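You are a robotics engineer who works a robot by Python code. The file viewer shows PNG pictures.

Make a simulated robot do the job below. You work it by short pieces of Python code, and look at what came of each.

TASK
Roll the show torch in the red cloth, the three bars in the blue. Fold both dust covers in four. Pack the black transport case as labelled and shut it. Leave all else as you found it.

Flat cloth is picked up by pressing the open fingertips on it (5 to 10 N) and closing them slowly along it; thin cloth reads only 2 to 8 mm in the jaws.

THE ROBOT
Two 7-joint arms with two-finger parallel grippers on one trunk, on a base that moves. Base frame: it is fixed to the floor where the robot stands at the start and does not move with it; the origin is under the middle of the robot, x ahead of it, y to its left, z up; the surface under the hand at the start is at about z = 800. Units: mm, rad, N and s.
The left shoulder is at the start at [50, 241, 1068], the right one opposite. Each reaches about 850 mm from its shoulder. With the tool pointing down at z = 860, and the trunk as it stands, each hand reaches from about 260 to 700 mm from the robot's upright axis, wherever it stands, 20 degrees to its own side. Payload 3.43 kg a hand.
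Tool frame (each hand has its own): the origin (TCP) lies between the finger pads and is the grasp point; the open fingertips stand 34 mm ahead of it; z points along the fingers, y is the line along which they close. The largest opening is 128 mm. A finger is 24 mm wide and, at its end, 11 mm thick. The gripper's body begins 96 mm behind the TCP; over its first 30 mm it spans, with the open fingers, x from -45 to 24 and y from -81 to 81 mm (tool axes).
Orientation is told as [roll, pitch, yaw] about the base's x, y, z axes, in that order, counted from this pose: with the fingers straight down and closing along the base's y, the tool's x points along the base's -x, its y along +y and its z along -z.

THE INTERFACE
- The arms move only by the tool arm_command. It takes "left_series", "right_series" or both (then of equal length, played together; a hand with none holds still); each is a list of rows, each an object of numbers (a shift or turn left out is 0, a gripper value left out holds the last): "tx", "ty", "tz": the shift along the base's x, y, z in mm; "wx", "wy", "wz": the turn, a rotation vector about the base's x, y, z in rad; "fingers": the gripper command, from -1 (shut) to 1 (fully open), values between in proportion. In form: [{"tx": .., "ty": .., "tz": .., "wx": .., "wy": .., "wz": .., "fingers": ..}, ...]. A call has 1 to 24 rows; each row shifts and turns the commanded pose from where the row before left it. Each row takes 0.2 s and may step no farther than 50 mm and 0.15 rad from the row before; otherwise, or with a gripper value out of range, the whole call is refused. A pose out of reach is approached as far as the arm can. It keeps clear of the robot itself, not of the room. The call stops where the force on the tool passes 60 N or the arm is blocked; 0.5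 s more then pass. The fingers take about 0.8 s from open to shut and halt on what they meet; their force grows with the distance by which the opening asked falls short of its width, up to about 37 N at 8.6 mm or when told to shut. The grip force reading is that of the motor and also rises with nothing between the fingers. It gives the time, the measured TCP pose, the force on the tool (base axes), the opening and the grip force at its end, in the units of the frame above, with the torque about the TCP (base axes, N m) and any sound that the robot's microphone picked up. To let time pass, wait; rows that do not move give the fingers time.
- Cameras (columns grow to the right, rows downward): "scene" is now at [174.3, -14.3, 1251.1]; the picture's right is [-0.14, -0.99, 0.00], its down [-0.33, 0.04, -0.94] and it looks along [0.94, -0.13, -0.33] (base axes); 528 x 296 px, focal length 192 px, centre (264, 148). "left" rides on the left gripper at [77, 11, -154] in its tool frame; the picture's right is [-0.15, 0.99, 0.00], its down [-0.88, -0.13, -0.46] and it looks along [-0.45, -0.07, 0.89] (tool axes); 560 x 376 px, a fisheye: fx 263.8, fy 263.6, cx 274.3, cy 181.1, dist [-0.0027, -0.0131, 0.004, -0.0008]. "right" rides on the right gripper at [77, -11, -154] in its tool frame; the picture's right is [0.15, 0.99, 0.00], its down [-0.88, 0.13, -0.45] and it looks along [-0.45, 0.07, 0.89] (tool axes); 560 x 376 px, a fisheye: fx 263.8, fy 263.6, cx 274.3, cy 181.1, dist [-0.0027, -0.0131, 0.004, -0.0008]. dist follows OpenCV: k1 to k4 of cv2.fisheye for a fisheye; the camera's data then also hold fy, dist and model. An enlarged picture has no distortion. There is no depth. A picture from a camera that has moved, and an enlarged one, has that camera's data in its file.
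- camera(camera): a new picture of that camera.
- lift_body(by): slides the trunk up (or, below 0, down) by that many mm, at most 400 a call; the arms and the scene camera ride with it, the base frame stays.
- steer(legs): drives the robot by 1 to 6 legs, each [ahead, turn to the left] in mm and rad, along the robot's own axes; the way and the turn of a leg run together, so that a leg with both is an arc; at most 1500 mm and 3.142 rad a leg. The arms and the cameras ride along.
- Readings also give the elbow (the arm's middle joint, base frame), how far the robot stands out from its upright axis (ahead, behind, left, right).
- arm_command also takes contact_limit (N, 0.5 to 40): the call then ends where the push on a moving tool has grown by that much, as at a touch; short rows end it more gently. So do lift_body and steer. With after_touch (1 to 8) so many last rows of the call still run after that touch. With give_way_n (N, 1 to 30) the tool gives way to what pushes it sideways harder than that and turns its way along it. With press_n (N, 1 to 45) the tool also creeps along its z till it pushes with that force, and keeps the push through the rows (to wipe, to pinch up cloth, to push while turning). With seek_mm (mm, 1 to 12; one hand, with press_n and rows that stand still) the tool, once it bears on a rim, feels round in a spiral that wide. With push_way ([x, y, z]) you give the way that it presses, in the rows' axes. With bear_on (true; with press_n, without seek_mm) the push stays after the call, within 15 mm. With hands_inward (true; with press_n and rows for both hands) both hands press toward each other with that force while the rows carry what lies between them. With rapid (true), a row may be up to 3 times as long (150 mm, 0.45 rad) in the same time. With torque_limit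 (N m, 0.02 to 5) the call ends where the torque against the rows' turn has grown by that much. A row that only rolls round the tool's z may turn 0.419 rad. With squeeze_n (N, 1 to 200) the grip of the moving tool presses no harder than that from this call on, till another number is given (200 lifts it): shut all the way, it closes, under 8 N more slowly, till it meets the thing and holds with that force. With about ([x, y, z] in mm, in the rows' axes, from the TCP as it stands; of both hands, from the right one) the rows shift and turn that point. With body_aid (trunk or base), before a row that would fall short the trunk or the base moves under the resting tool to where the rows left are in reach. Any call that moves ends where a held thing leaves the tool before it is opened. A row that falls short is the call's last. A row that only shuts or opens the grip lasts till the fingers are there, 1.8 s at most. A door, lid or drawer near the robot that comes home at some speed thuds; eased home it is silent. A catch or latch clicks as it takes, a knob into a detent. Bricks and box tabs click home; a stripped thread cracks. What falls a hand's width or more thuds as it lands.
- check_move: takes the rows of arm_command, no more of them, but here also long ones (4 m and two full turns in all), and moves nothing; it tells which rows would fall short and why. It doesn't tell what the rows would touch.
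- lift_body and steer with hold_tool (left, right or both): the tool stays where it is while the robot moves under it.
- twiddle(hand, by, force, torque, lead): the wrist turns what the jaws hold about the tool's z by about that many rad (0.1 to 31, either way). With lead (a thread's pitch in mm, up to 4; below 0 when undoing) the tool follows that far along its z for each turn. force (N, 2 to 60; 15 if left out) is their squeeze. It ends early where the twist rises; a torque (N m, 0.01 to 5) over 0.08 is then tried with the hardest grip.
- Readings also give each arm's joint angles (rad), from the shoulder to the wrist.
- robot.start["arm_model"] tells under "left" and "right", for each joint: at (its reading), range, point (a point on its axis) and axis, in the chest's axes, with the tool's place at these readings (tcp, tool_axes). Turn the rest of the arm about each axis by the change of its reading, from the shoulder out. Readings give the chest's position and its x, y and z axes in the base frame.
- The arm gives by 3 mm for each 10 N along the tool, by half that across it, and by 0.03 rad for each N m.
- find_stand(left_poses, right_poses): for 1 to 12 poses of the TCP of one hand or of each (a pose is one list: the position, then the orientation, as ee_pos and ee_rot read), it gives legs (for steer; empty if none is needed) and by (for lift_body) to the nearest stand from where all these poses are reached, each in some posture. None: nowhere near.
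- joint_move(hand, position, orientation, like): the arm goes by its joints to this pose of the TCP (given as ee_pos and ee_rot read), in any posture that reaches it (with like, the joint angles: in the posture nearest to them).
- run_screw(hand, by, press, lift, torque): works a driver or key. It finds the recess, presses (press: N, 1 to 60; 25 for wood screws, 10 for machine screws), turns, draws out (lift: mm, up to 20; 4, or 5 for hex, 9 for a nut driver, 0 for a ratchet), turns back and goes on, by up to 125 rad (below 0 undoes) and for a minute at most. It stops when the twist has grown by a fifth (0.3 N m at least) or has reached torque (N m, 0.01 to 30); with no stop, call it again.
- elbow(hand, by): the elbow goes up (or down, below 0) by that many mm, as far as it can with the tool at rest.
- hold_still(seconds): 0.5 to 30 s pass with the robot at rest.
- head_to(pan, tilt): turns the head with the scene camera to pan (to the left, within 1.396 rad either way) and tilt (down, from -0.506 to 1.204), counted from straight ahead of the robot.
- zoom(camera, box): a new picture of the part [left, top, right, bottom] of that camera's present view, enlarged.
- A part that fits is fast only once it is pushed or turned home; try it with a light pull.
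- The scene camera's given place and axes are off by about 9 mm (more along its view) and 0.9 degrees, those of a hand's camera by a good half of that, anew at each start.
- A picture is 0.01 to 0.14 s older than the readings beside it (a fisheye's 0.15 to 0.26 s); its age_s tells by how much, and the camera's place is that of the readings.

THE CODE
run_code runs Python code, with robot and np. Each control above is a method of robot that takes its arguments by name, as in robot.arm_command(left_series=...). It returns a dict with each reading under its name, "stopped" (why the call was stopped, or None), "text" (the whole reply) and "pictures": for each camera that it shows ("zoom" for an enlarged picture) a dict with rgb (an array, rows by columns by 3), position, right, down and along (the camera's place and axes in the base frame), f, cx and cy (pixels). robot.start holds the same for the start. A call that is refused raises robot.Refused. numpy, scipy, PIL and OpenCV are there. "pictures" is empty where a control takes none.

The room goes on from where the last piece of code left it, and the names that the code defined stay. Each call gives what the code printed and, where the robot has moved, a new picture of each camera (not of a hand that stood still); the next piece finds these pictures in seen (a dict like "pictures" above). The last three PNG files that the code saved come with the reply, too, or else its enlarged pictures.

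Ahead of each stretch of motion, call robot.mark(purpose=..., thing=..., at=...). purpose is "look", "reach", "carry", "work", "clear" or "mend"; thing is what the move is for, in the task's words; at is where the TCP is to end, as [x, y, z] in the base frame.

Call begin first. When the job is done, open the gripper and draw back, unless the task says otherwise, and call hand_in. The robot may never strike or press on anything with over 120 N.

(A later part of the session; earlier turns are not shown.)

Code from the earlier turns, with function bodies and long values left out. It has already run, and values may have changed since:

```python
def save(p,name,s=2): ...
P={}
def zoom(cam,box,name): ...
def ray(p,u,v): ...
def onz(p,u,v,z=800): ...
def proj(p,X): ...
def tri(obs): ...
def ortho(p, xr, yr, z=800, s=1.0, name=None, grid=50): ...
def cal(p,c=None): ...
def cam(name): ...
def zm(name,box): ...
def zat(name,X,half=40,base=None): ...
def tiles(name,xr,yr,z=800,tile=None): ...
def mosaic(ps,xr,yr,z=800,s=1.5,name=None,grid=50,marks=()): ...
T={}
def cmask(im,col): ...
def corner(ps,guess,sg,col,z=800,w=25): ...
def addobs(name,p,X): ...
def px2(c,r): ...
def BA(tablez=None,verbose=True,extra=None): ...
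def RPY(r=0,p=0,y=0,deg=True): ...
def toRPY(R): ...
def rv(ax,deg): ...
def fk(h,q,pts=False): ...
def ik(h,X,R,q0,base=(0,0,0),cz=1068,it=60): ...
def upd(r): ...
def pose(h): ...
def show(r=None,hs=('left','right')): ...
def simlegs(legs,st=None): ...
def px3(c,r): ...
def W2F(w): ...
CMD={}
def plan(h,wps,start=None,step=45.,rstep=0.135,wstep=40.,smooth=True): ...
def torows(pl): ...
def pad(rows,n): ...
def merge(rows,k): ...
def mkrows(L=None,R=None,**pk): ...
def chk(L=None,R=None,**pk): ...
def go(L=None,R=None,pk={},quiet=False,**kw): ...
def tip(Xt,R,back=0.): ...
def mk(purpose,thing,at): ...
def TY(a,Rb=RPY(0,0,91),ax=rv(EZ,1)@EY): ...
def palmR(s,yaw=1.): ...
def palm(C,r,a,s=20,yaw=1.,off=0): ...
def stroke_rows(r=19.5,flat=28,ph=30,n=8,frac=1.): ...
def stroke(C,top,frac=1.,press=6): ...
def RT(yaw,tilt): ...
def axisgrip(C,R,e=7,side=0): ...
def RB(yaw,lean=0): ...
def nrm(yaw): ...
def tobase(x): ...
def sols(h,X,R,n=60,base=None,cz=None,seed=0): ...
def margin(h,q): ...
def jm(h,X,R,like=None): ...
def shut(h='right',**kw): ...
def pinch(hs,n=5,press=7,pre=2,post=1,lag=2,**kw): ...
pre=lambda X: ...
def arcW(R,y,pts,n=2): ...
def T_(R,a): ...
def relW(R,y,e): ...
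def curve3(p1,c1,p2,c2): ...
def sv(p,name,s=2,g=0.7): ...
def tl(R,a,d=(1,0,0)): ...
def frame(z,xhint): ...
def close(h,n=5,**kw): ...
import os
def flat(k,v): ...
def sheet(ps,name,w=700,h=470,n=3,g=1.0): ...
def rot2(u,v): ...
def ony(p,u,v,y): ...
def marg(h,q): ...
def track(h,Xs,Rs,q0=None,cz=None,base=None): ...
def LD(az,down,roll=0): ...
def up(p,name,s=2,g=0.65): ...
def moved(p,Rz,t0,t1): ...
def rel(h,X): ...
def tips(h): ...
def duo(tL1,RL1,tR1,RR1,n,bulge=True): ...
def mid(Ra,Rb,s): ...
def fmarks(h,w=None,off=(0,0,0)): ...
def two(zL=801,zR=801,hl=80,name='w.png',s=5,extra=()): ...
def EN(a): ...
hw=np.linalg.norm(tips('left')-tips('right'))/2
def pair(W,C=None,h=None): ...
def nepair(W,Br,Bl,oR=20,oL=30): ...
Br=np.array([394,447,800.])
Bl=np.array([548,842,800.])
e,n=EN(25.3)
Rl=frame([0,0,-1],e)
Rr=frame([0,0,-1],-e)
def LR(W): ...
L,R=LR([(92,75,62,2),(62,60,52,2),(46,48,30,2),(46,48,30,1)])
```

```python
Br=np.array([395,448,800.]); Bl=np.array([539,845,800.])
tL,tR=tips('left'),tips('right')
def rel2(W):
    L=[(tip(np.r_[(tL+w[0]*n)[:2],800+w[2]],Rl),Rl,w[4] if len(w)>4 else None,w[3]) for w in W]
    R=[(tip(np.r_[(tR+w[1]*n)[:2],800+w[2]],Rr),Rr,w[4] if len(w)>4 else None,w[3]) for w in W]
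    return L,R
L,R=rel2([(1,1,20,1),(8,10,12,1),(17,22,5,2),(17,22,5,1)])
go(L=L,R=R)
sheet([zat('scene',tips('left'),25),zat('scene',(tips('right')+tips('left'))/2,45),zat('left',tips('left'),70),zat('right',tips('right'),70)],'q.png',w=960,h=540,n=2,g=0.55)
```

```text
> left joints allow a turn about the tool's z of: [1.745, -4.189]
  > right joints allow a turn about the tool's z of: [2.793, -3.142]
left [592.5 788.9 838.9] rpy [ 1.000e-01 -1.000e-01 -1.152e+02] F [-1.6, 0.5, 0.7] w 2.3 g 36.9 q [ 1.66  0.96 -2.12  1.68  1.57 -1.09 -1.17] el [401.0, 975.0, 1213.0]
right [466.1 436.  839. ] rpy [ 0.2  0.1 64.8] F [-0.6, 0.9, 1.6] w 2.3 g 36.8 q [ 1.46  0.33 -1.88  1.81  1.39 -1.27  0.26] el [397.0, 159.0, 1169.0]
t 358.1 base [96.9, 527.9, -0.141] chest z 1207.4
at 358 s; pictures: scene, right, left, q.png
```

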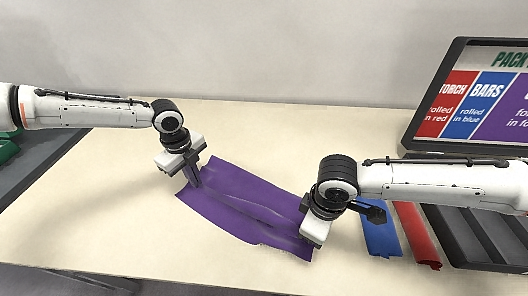

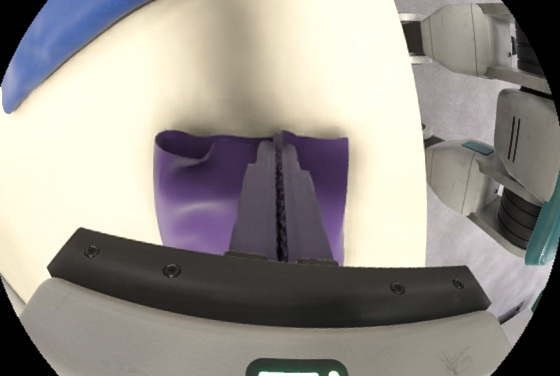

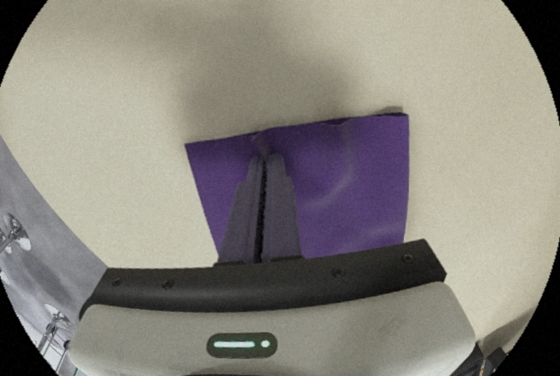

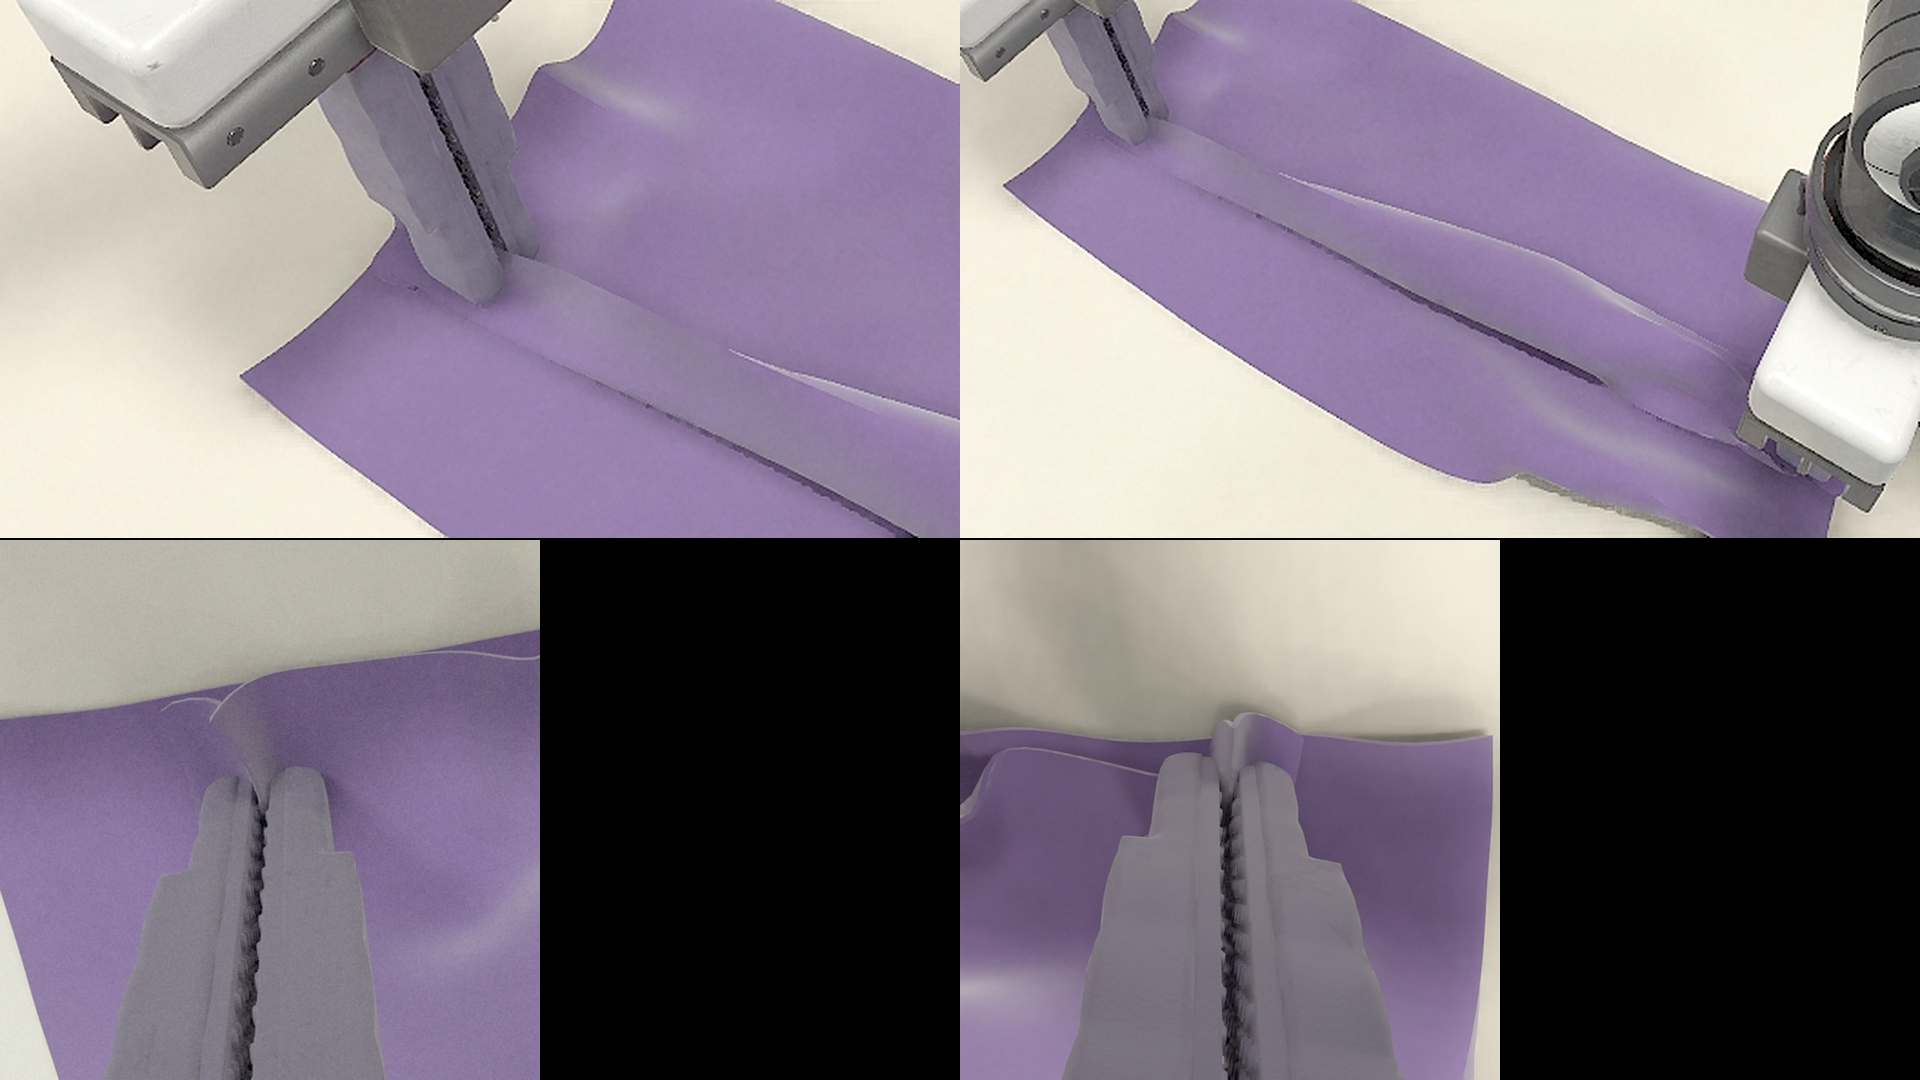

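```python
tL,tR=tips('left'),tips('right')
def rel3(W,zl=801.3,zr=802.3):
    L=[(tip(np.r_[(tL+w[0]*n)[:2],zl+w[2]],Rl),Rl,w[4] if len(w)>4 else None,w[3]) for w in W]
    R=[(tip(np.r_[(tR+w[1]*n)[:2],zr+w[2]],Rr),Rr,w[4] if len(w)>4 else None,w[3]) for w in W]
    return L,R
L,R=rel3([(0,0,0,1),(-1,-1,0,1,14),(-8,-8,0,1,24),(-15,-15,0,1,34),(-22,-22,0,1,44),(-29,-29,0,1,44),(-30,-30,0,1,44)])
go(L=L,R=R)
sheet([zat('scene',tips('left'),25),zat('scene',(tips('right')+tips('left'))/2,45),zat('left',tips('left'),70),zat('right',tips('right'),70)],'q.png',w=960,h=540,n=2,g=0.55)
```

```text
> left joints allow a turn about the tool's z of: [1.745, -4.014]
  > right joints allow a turn about the tool's z of: [2.967, -3.316]
left [566.5 801.  837.4] rpy [-1.00e-01  2.00e-01 -1.15e+02] F [0.6, -1.0, 3.5] w 43.7 g 0.1 q [ 1.66  1.04 -2.13  1.79  1.51 -1.09 -1.12] el [383.0, 993.0, 1213.0]
right [440.2 449.  838.2] rpy [-0.4 -0.2 64.6] F [0.2, -1.4, 5.5] w 44.1 g 0.0 q [ 1.46  0.3  -1.9   1.89  1.34 -1.26  0.38] el [399.0, 166.0, 1168.0]
t 360.4 base [97.0, 527.9, -0.141] chest z 1207.6
at 360 s; pictures: scene, right, left, q.png
```

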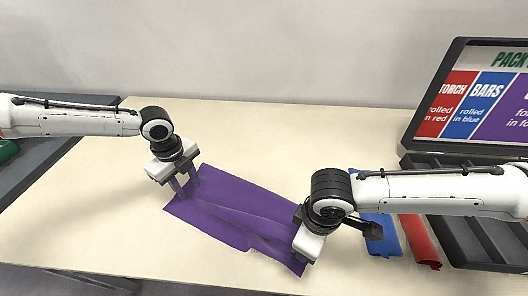

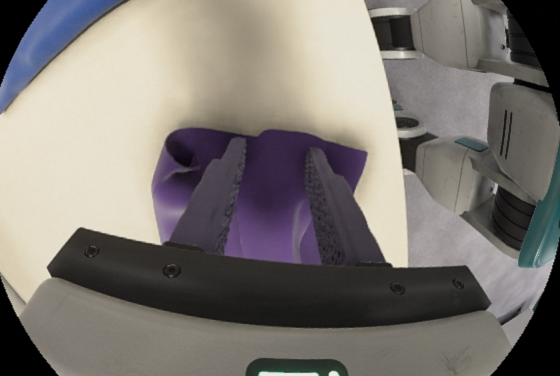

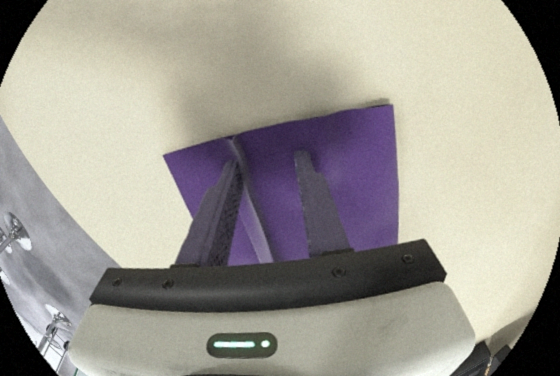

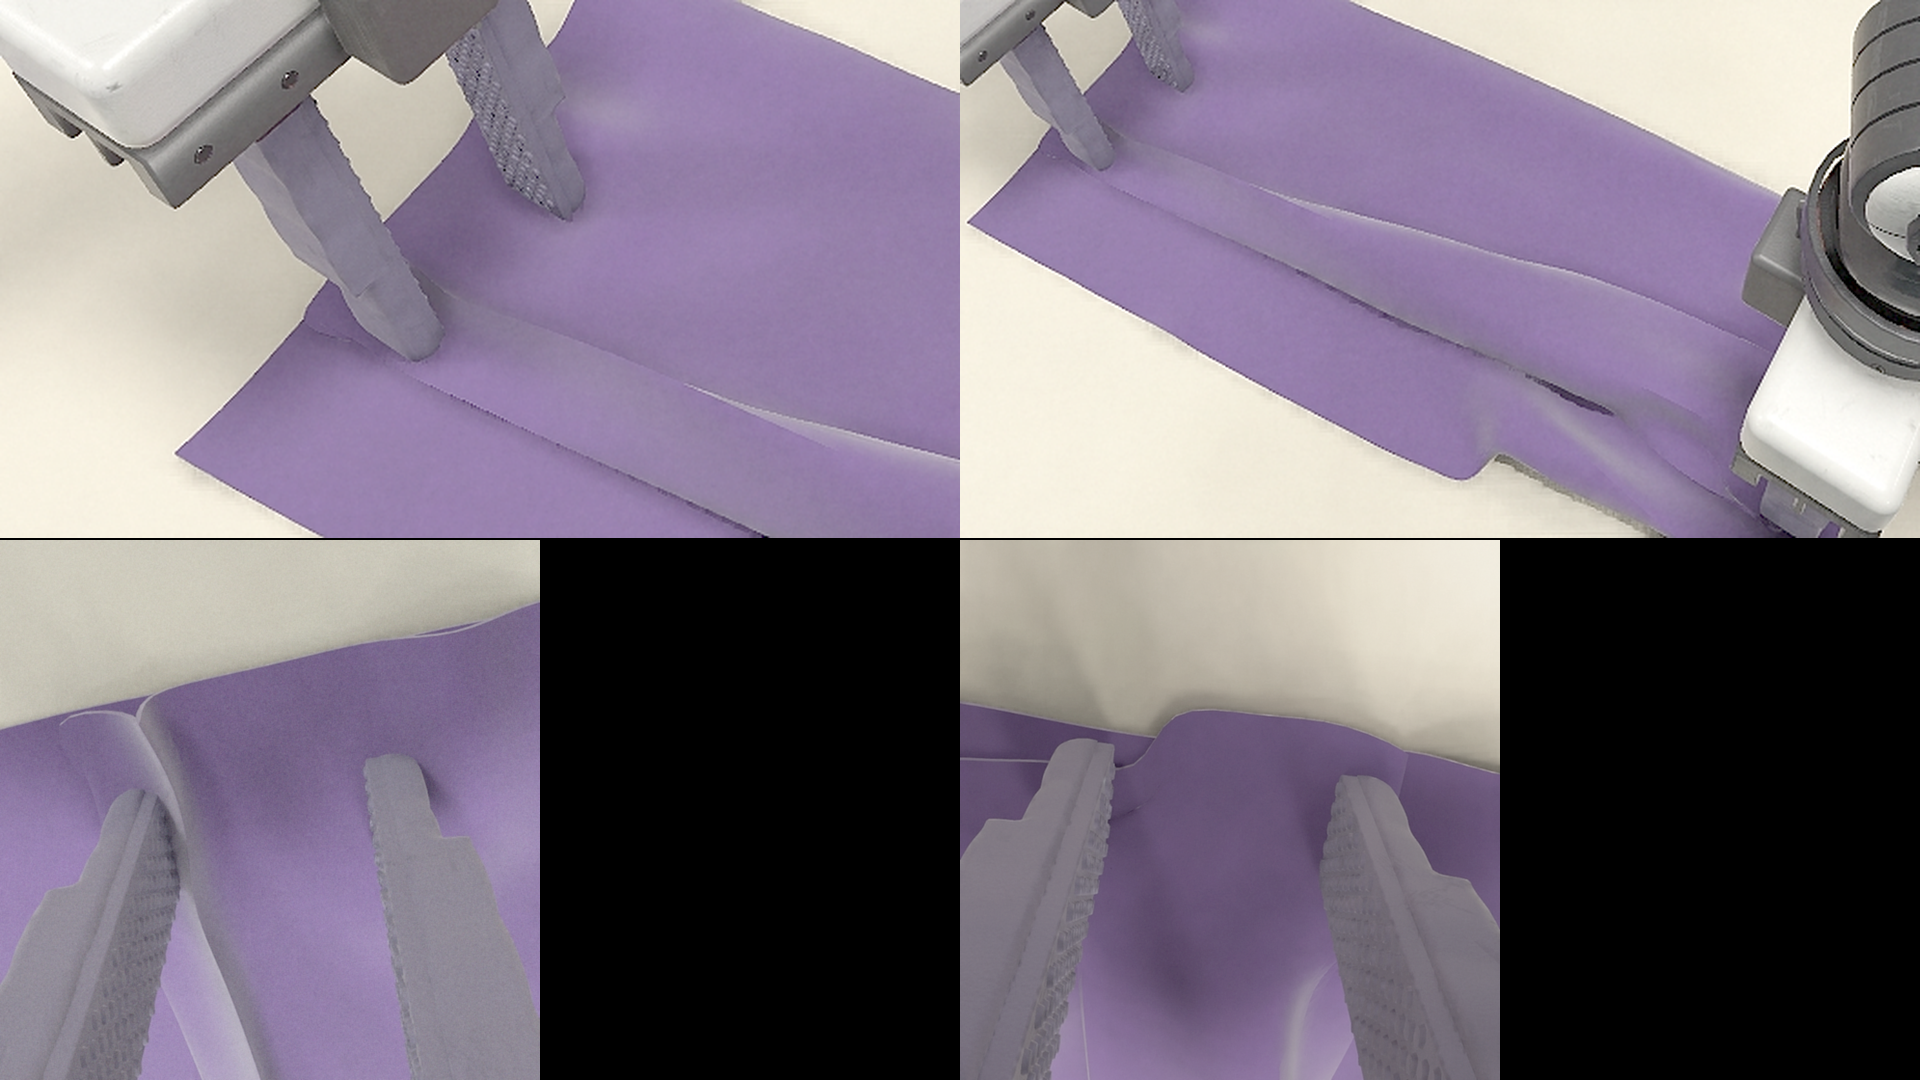

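```python
tL,tR=tips('left'),tips('right')
mk('clear','dust cover',tip(tR+[0,0,60],Rr))
L,R=rel3([(0,0,18,1),(5,5,60,2),(5,5,60,1)])
go(L=L,R=R)
T['v']=tiles('scene',(330,750),(300,950)); mosaic(T['v'],(320,760),(300,930),name='v.png',s=1.8); two(hl=130,s=3); os.remove('tmp.png')
sheet([cam('left'),cam('right')],'q.png',w=980,h=660,n=2,g=0.6)
```

```text
> left joints allow a turn about the tool's z of: [1.745, -4.189]
  > right joints allow a turn about the tool's z of: [2.618, -3.316]
left [569.9 799.3 893.5] rpy [ 1.000e-01 -2.000e-01 -1.158e+02] F [-0.5, 0.9, 1.0] w 43.7 g 0.1 q [ 1.79  1.08 -2.11  1.84  1.59 -1.21 -1.16] el [372.0, 1001.0, 1234.0]
right [443.6 446.6 894.6] rpy [ 0.1  0.1 64.6] F [-0.7, -1.1, 0.8] w 44.1 g 0.2 q [ 1.56  0.34 -1.81  1.94  1.47 -1.35  0.36] el [398.0, 158.0, 1199.0]
t 361.6 base [97.0, 527.9, -0.141] chest z 1208.1
at 362 s; pictures: scene, right, left, v.png, w.png, q.png
```

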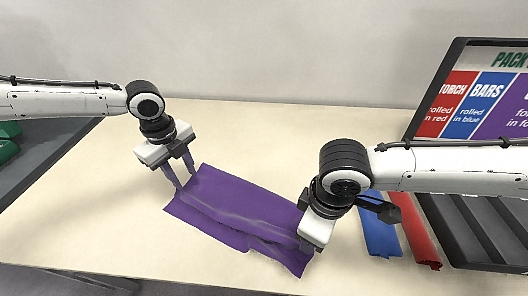

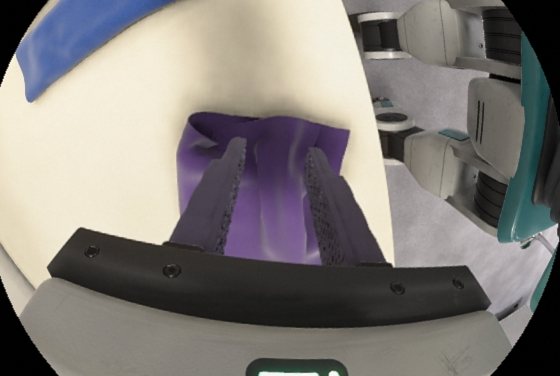

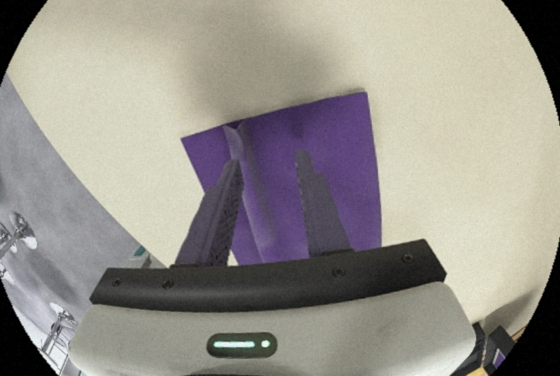

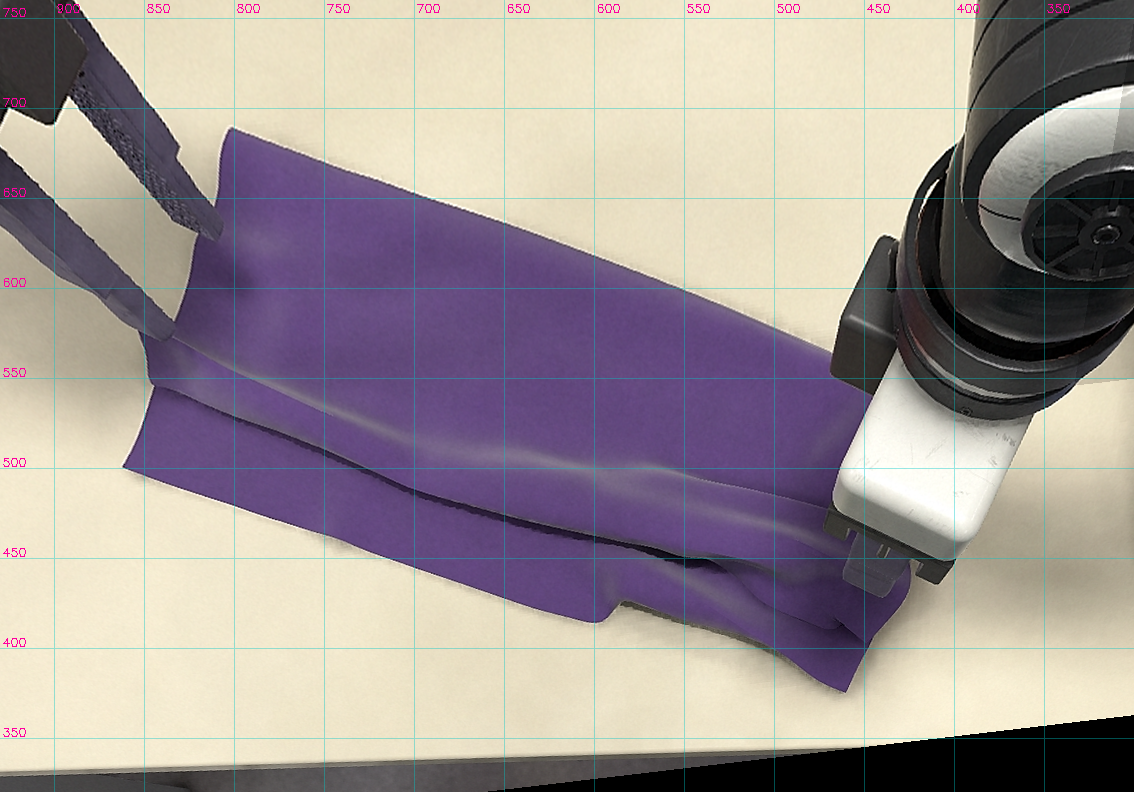

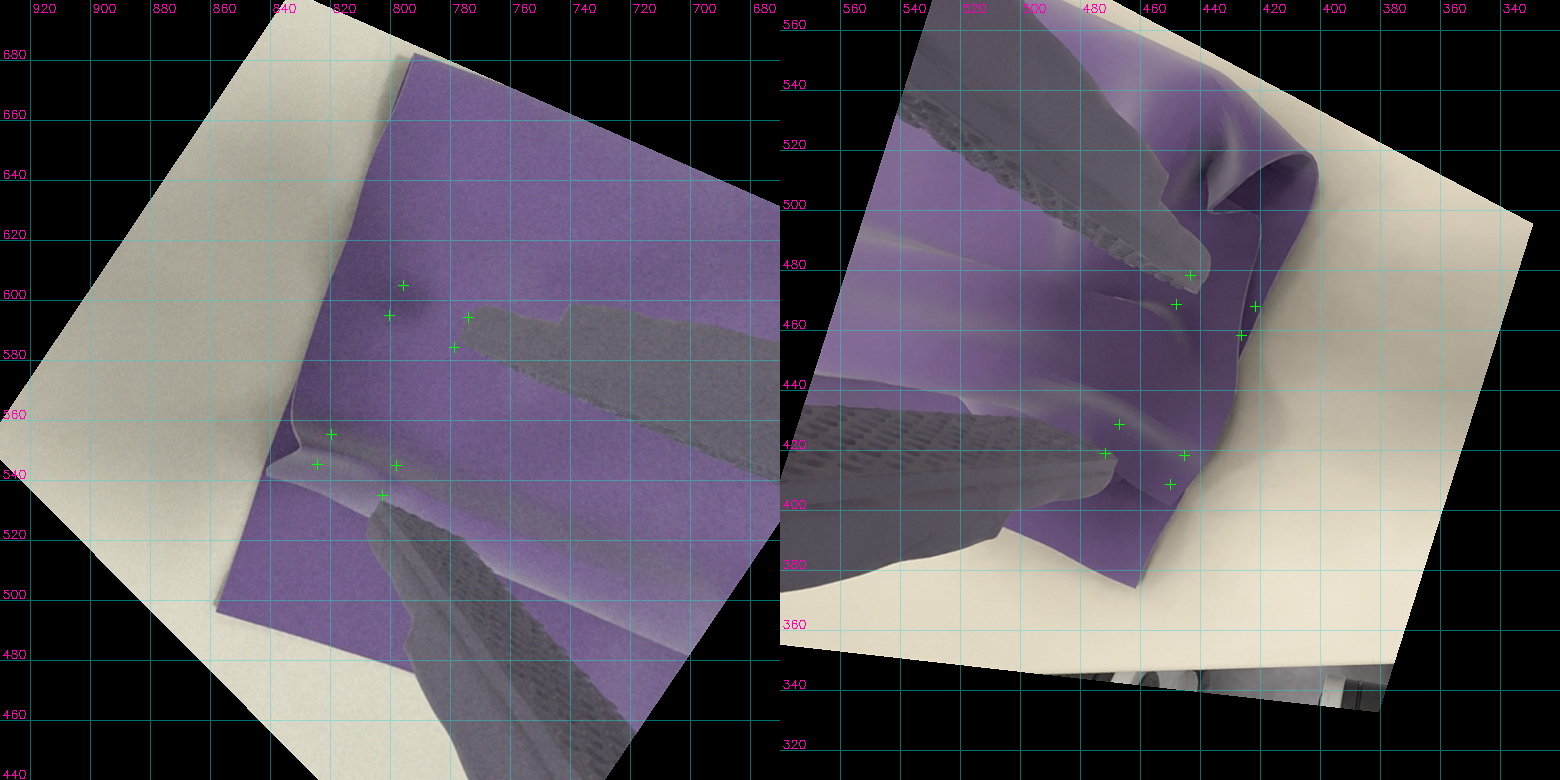

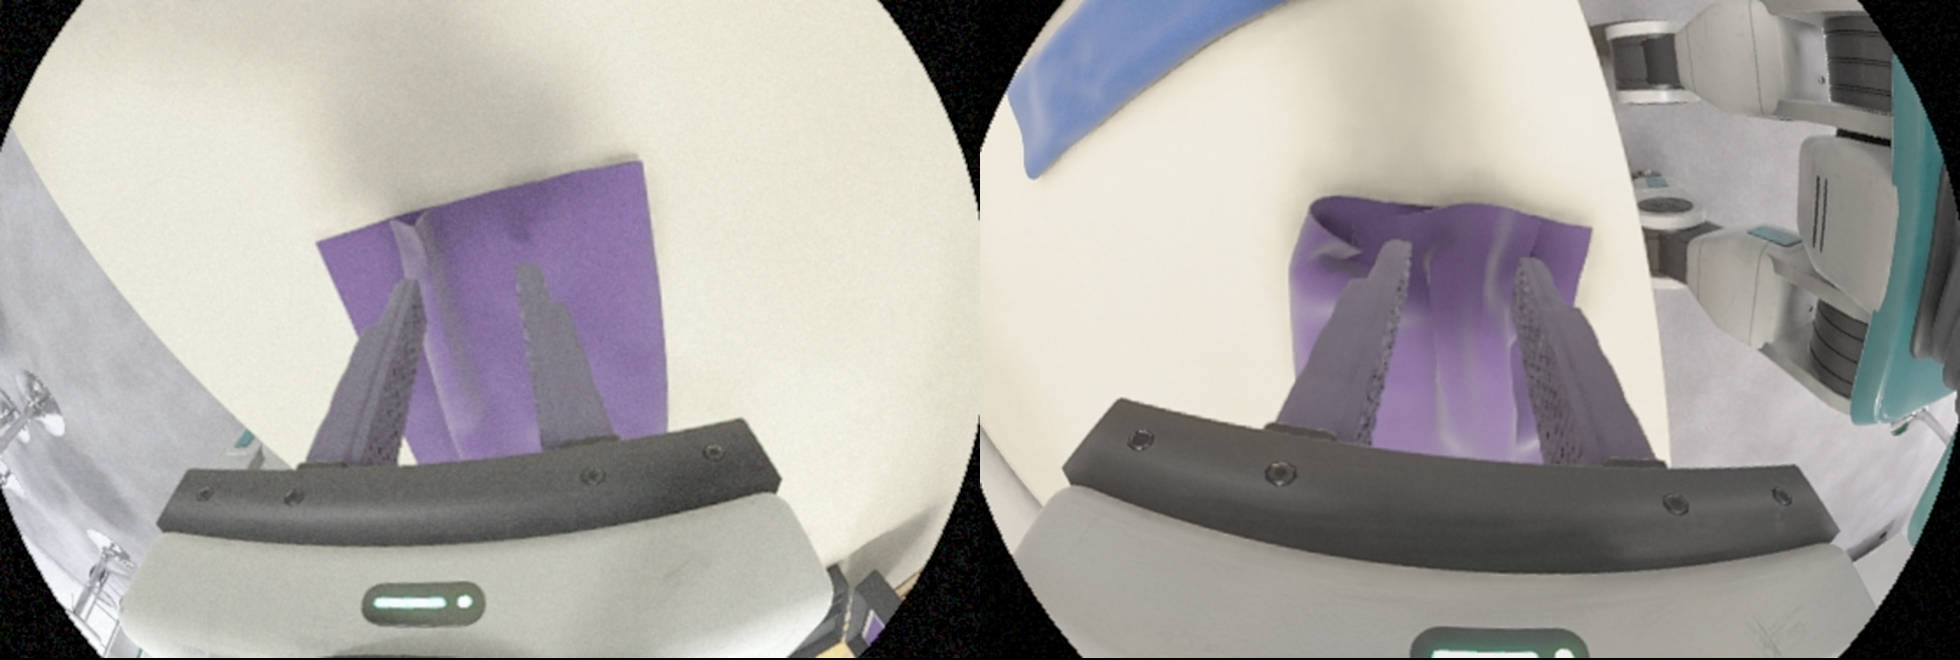

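```python
P['r0']=zat('left',[545,815,810],60); P['r1']=zat('right',[450,460,810],85); P['r2']=zm('scene',[225,205,325,261]); P['r3']=zm('scene',[150,165,230,210])
sv(P['r1'],'r1.png',2,0.55); sv(P['r0'],'r0.png',2,0.55); sheet([P['r2'],P['r3']],'r2.png',w=1056,h=592,n=1,g=0.55)
```

```text
at 362 s; pictures: r1.png, r0.png, r2.png
```

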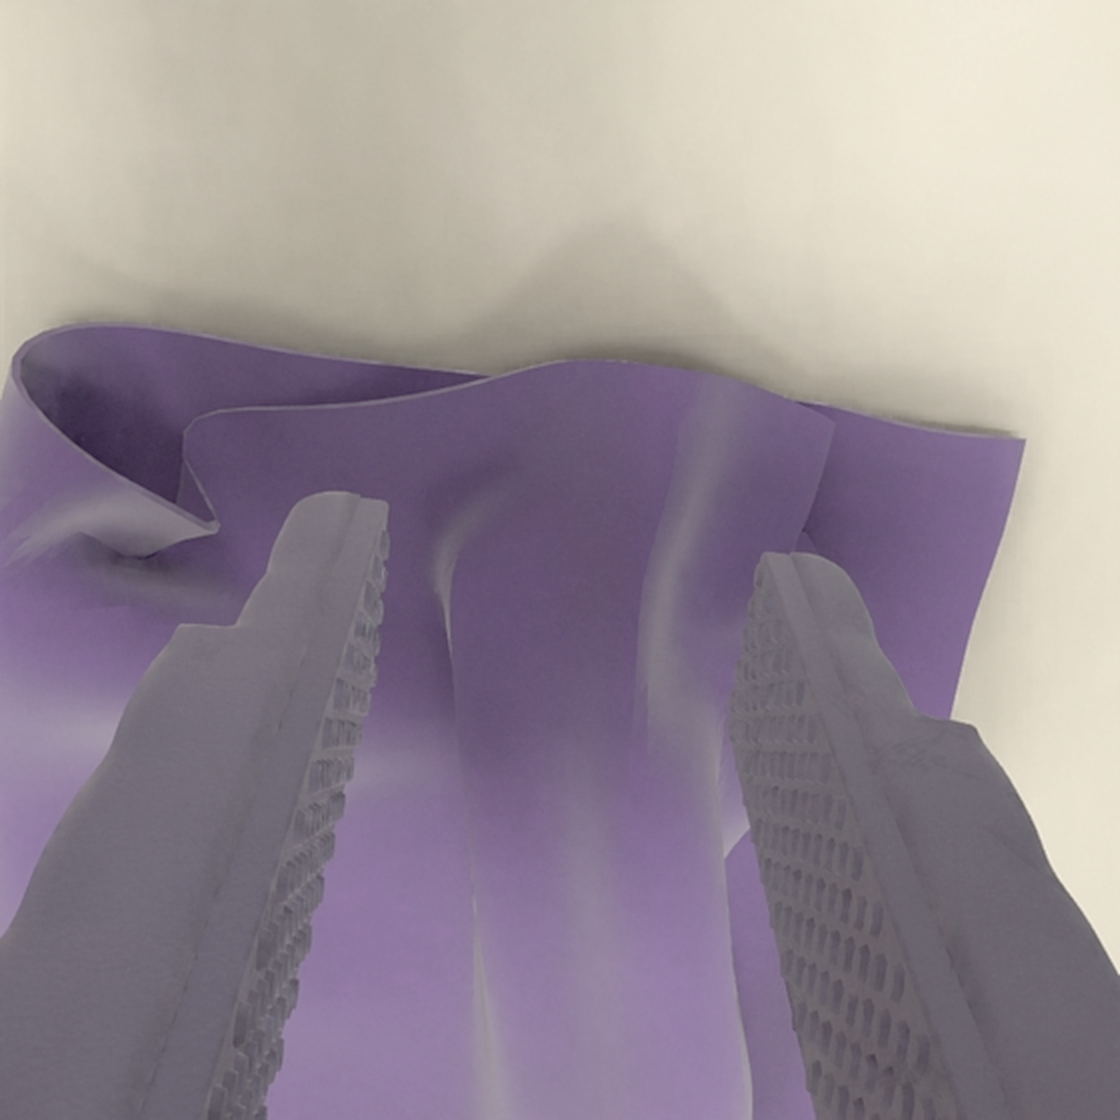

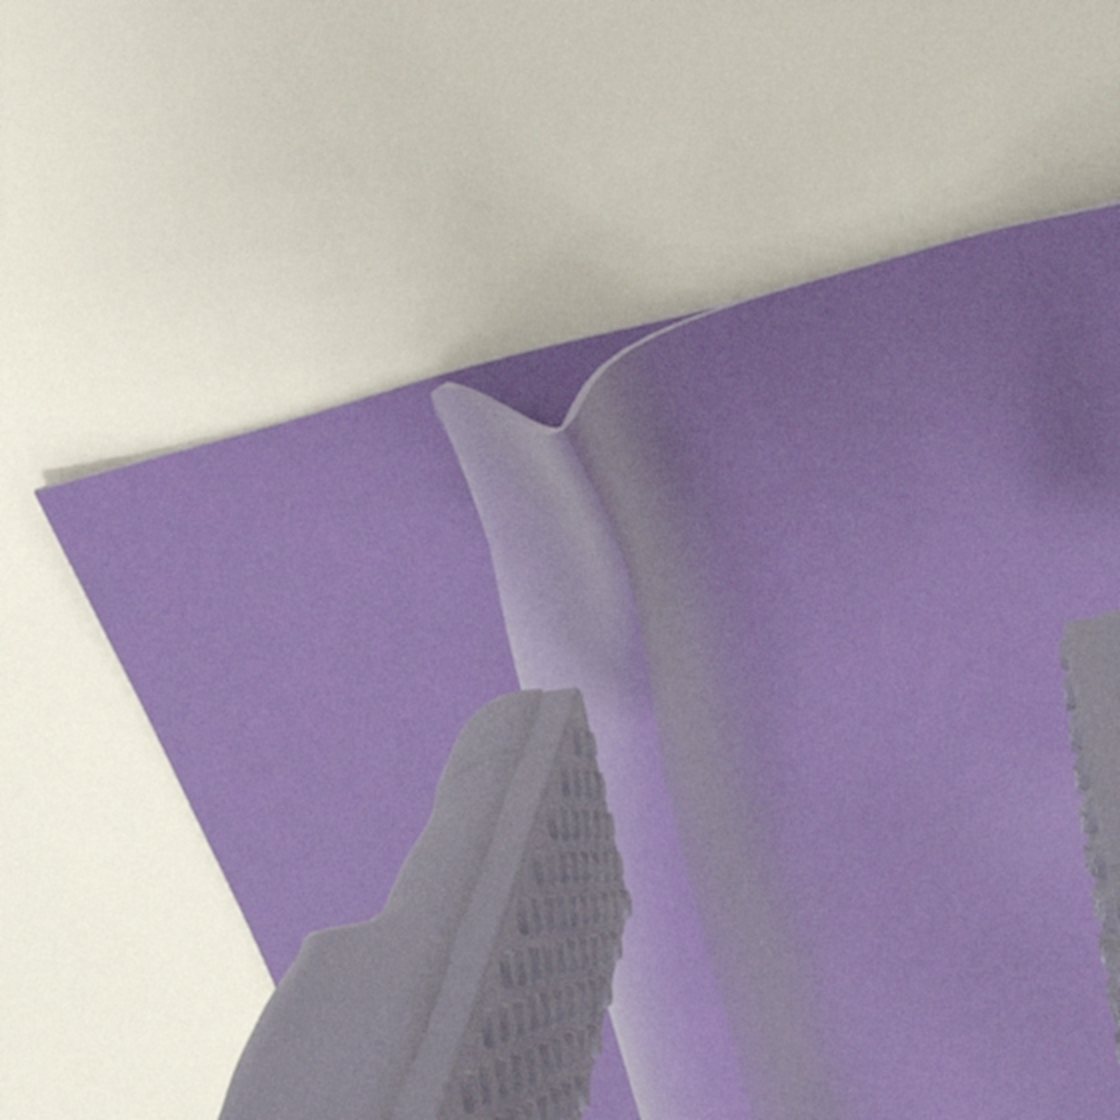

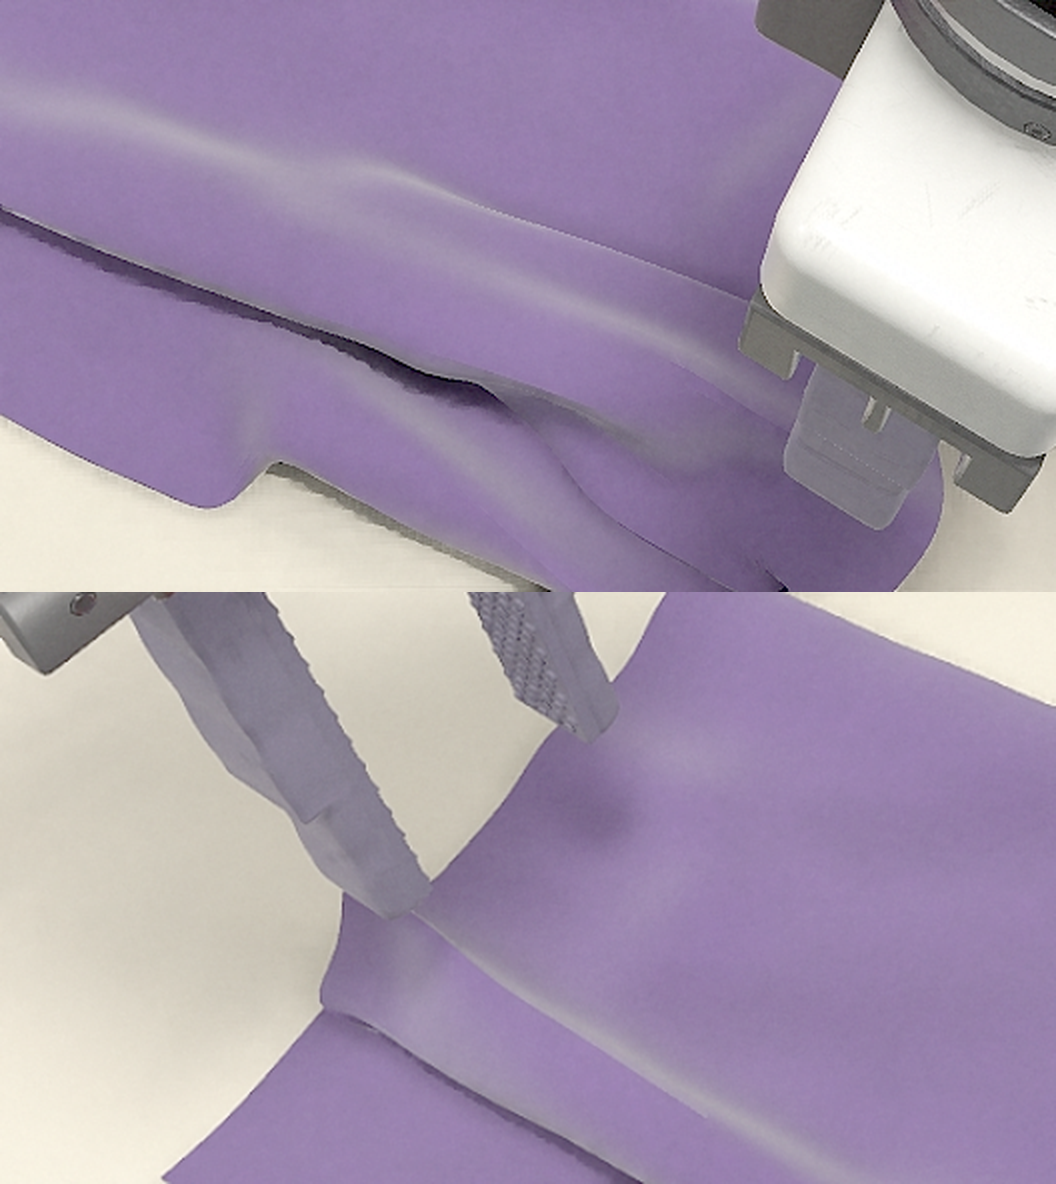

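```python
r0,r1,r2,r3=[cal(P['r%d'%i]) for i in range(4)]
print('L apex',tri([(r0,560/2,430/2),(r3,345/2,300/2)]))
print('L tip',tri([(r0,436/2,388/2),(r3,322/2,405/2)]))
for x in curve3(r1,[(450/2,620/2),(460/2,760/2),(478/2,920/2),(490/2,1080/2)],r2,[(u/2,v/2) for u,v in [(850,340),(750,300),(620,255),(500,212),(400,178)]]): print('back',np.round(x[0]),x[1])
for x in curve3(r1,[(720/2,760/2),(724/2,860/2),(738/2,1000/2),(750/2,1100/2)],r2,[(u/2,v/2) for u,v in [(690,470),(620,435),(540,398),(470,380),(380,350),(250,300)]]): print('front',np.round(x[0]),x[1])
for u,v in ((590,620),(590,760),(600,900),(832,425),(560,362)): print(np.round(onz(r1,u/2,v/2,815)))
for u,v in ((600,560),(650,720),(700,900),(760,1100)): print(np.round(onz(r0,u/2,v/2,820)))
```

```text
L apex (array([559.2943068 , 834.68635666, 830.72647683]), [0.2, 0.2])
L tip (array([544.55014648, 842.18910806, 807.31962918]), [0.2, 0.2])
back [466. 456. 821.] [0.0, 0.0]
back [472. 479. 820.] [0.0, 0.0]
back [479. 509. 818.] [0.0, 0.0]
back [489. 545. 814.] [0.0, 0.0]
front [433. 492. 818.] [0.1, 0.1]
front [437. 508. 822.] [0.0, 0.0]
front [441. 533. 826.] [0.0, 0.0]
front [445. 553. 827.] [0.0, 0.0]
[446. 465. 815.]
[453. 488. 815.]
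[459. 514. 815.]
[403. 446. 815.]
[439. 425. 815.]
[551. 819. 820.]
[544. 801. 820.]
[536. 779. 820.]
[525. 753. 820.]
at 362 s; pictures: none, as the robot has not moved
```

```python
e,n=EN(17); Rl=frame([0,0,-1],EN(21)[0]); Rr=frame([0,0,-1],-EN(13)[0])
gL=np.array([548,808,807.]); gR=np.array([451,480,805.5])
mk('mend','hem of the dust cover',tip(gR,Rr))
go(L=[(tip(gL+[0,0,35],Rl),Rl,44,2),(tip(gL,Rl),Rl,44,2),(tip(gL+[0,0,0.3],Rl),Rl,28,1),(tip(gL,Rl),Rl,14,1)],R=[(tip(gR+[0,0,35],Rr),Rr,58,2),(tip(gR,Rr),Rr,58,2),(tip(gR+[0,0,0.3],Rr),Rr,36,1),(tip(gR,Rr),Rr,14,1)],quiet=True)
def shut2():
    r=upd(robot.arm_command(left_series=[dict(fingers=-1)],right_series=[dict(fingers=-1)])); CMD['left']=CMD['right']=0; show(r)
shut2()
sheet([zat('left',tips('left'),70),zat('right',tips('right'),70)],'q.png',w=800,h=800,n=2,g=0.55)
```

```text
> left joints allow a turn about the tool's z of: [1.92, -4.014]
  > right joints allow a turn about the tool's z of: [3.316, -3.142]
left [548.3 808.5 840.8] rpy [-1.000e-01  2.000e-01 -1.108e+02] F [0.2, -0.1, 1.8] w 2.7 g 37.0 q [ 1.68  1.1  -2.14  1.86  1.47 -1.1  -1.03] el [368.0, 1005.0, 1213.9]
right [451.2 480.9 839.3] rpy [ 0.2  0.3 76.9] F [-1.7, -0.8, 1.0] w 2.3 g 37.3 q [ 1.45  0.2  -1.87  1.78  1.38 -1.29  0.15] el [410.0, 198.0, 1165.0]
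t 365.8 base [96.9, 527.9, -0.141] chest z 1208.2
at 366 s; pictures: scene, right, left, q.png
```

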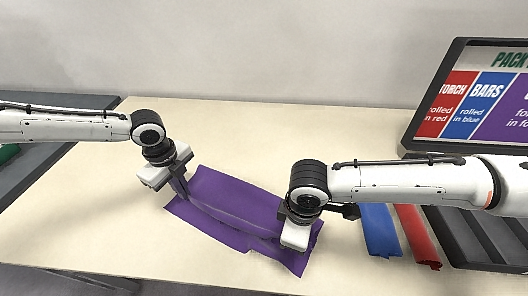

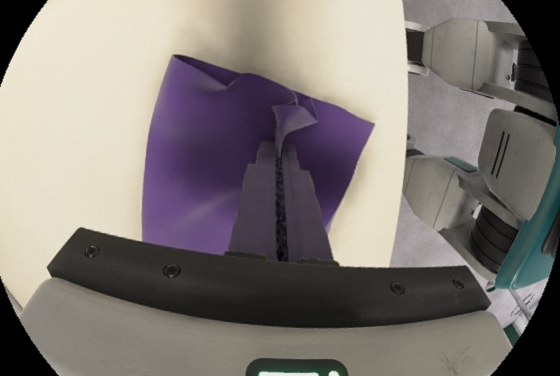

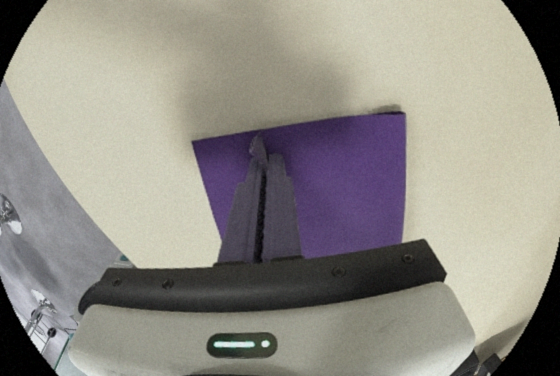

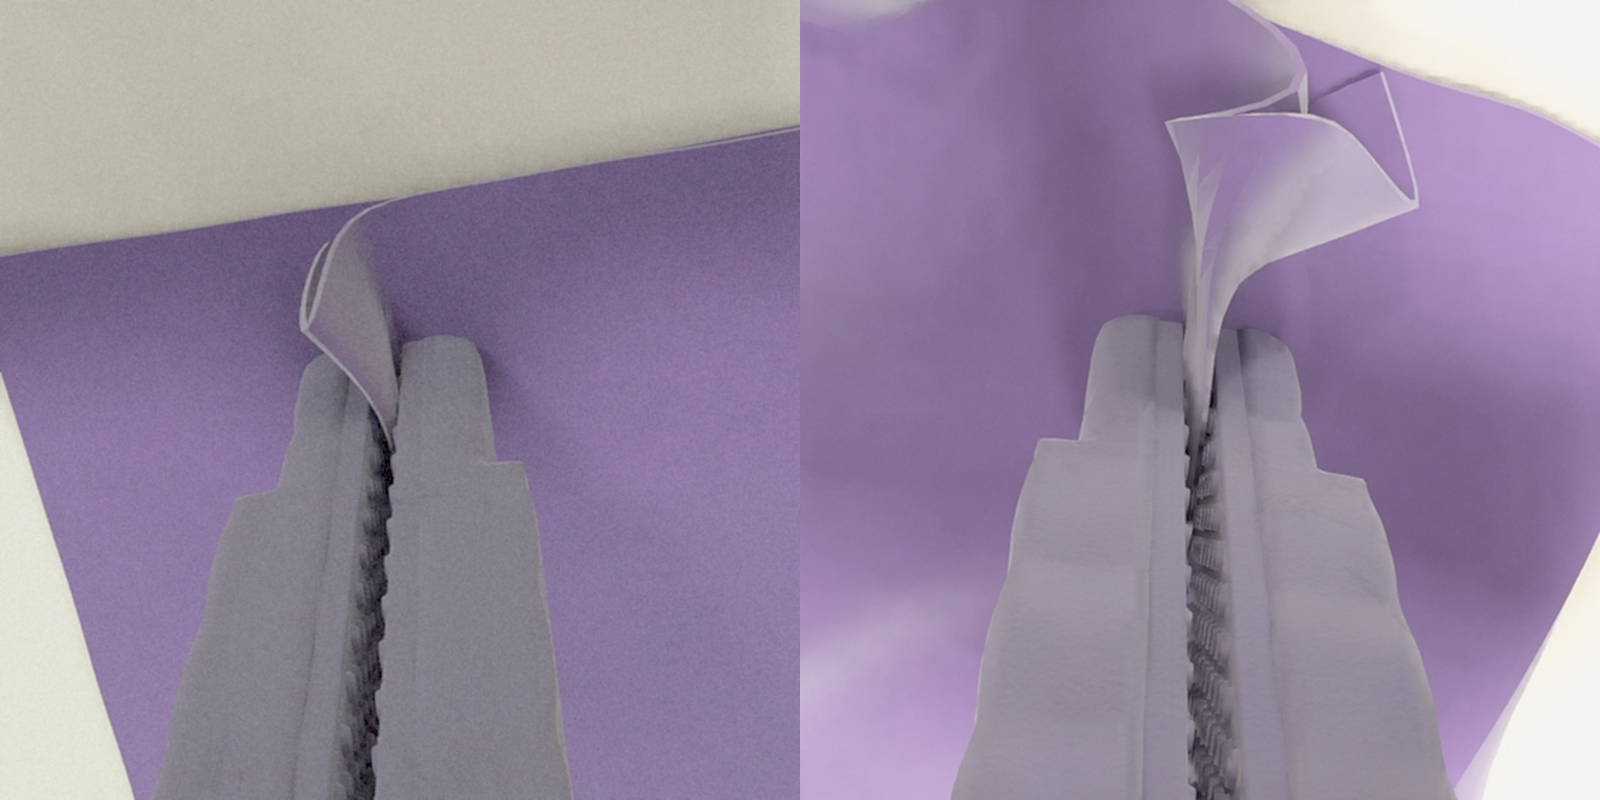

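```python
e,n=EN(16); Rl=frame([0,0,-1],e); Rr=frame([0,0,-1],-e); hw=np.linalg.norm(tips('left')-tips('right'))/2; print(hw)
Cc=np.array([492,645,800.])
L,R=pair([(60,100,4,3),(130,240,12,4),(230,360,24,4),(335,372,30,3),(345,345,30,2),(310,300,28,2),(170,160,16,5),(30,40,4,5),(-5,14,0,2)])
mk('mend','lay the dust cover flat',L[-1][0])
if chk(L=L,R=R): go(L=L,R=R)
T['v']=tiles('scene',(350,900),(300,950)); mosaic(T['v'],(330,900),(280,950),name='v.png',s=1.6);
```

```text
171.00349755926763
30 rows (x2): every row is in reach
  > left joints allow a turn about the tool's z of: [2.094, -3.84]
  > right joints allow a turn about the tool's z of: [2.793, -3.142]
left [533.8 811.  847.4] rpy [-2.000e-01 -1.000e-01 -1.061e+02] F [1.1, 0.7, -0.4] w 2.3 g 37.2 q [ 1.71  1.15 -2.15  1.93  1.46 -1.12 -0.93] el [356.0, 1013.0, 1216.0]
right [440.1 481.9 847.8] rpy [ 0.1 -0.3 73.9] F [-0.3, -0.2, 0.2] w 2.3 g 36.6 q [ 1.46  0.21 -1.86  1.83  1.38 -1.29  0.24] el [409.0, 194.0, 1168.0]
t 372.7 base [97.0, 527.9, -0.141] chest z 1207.5
at 373 s; pictures: scene, right, left, v.png
```

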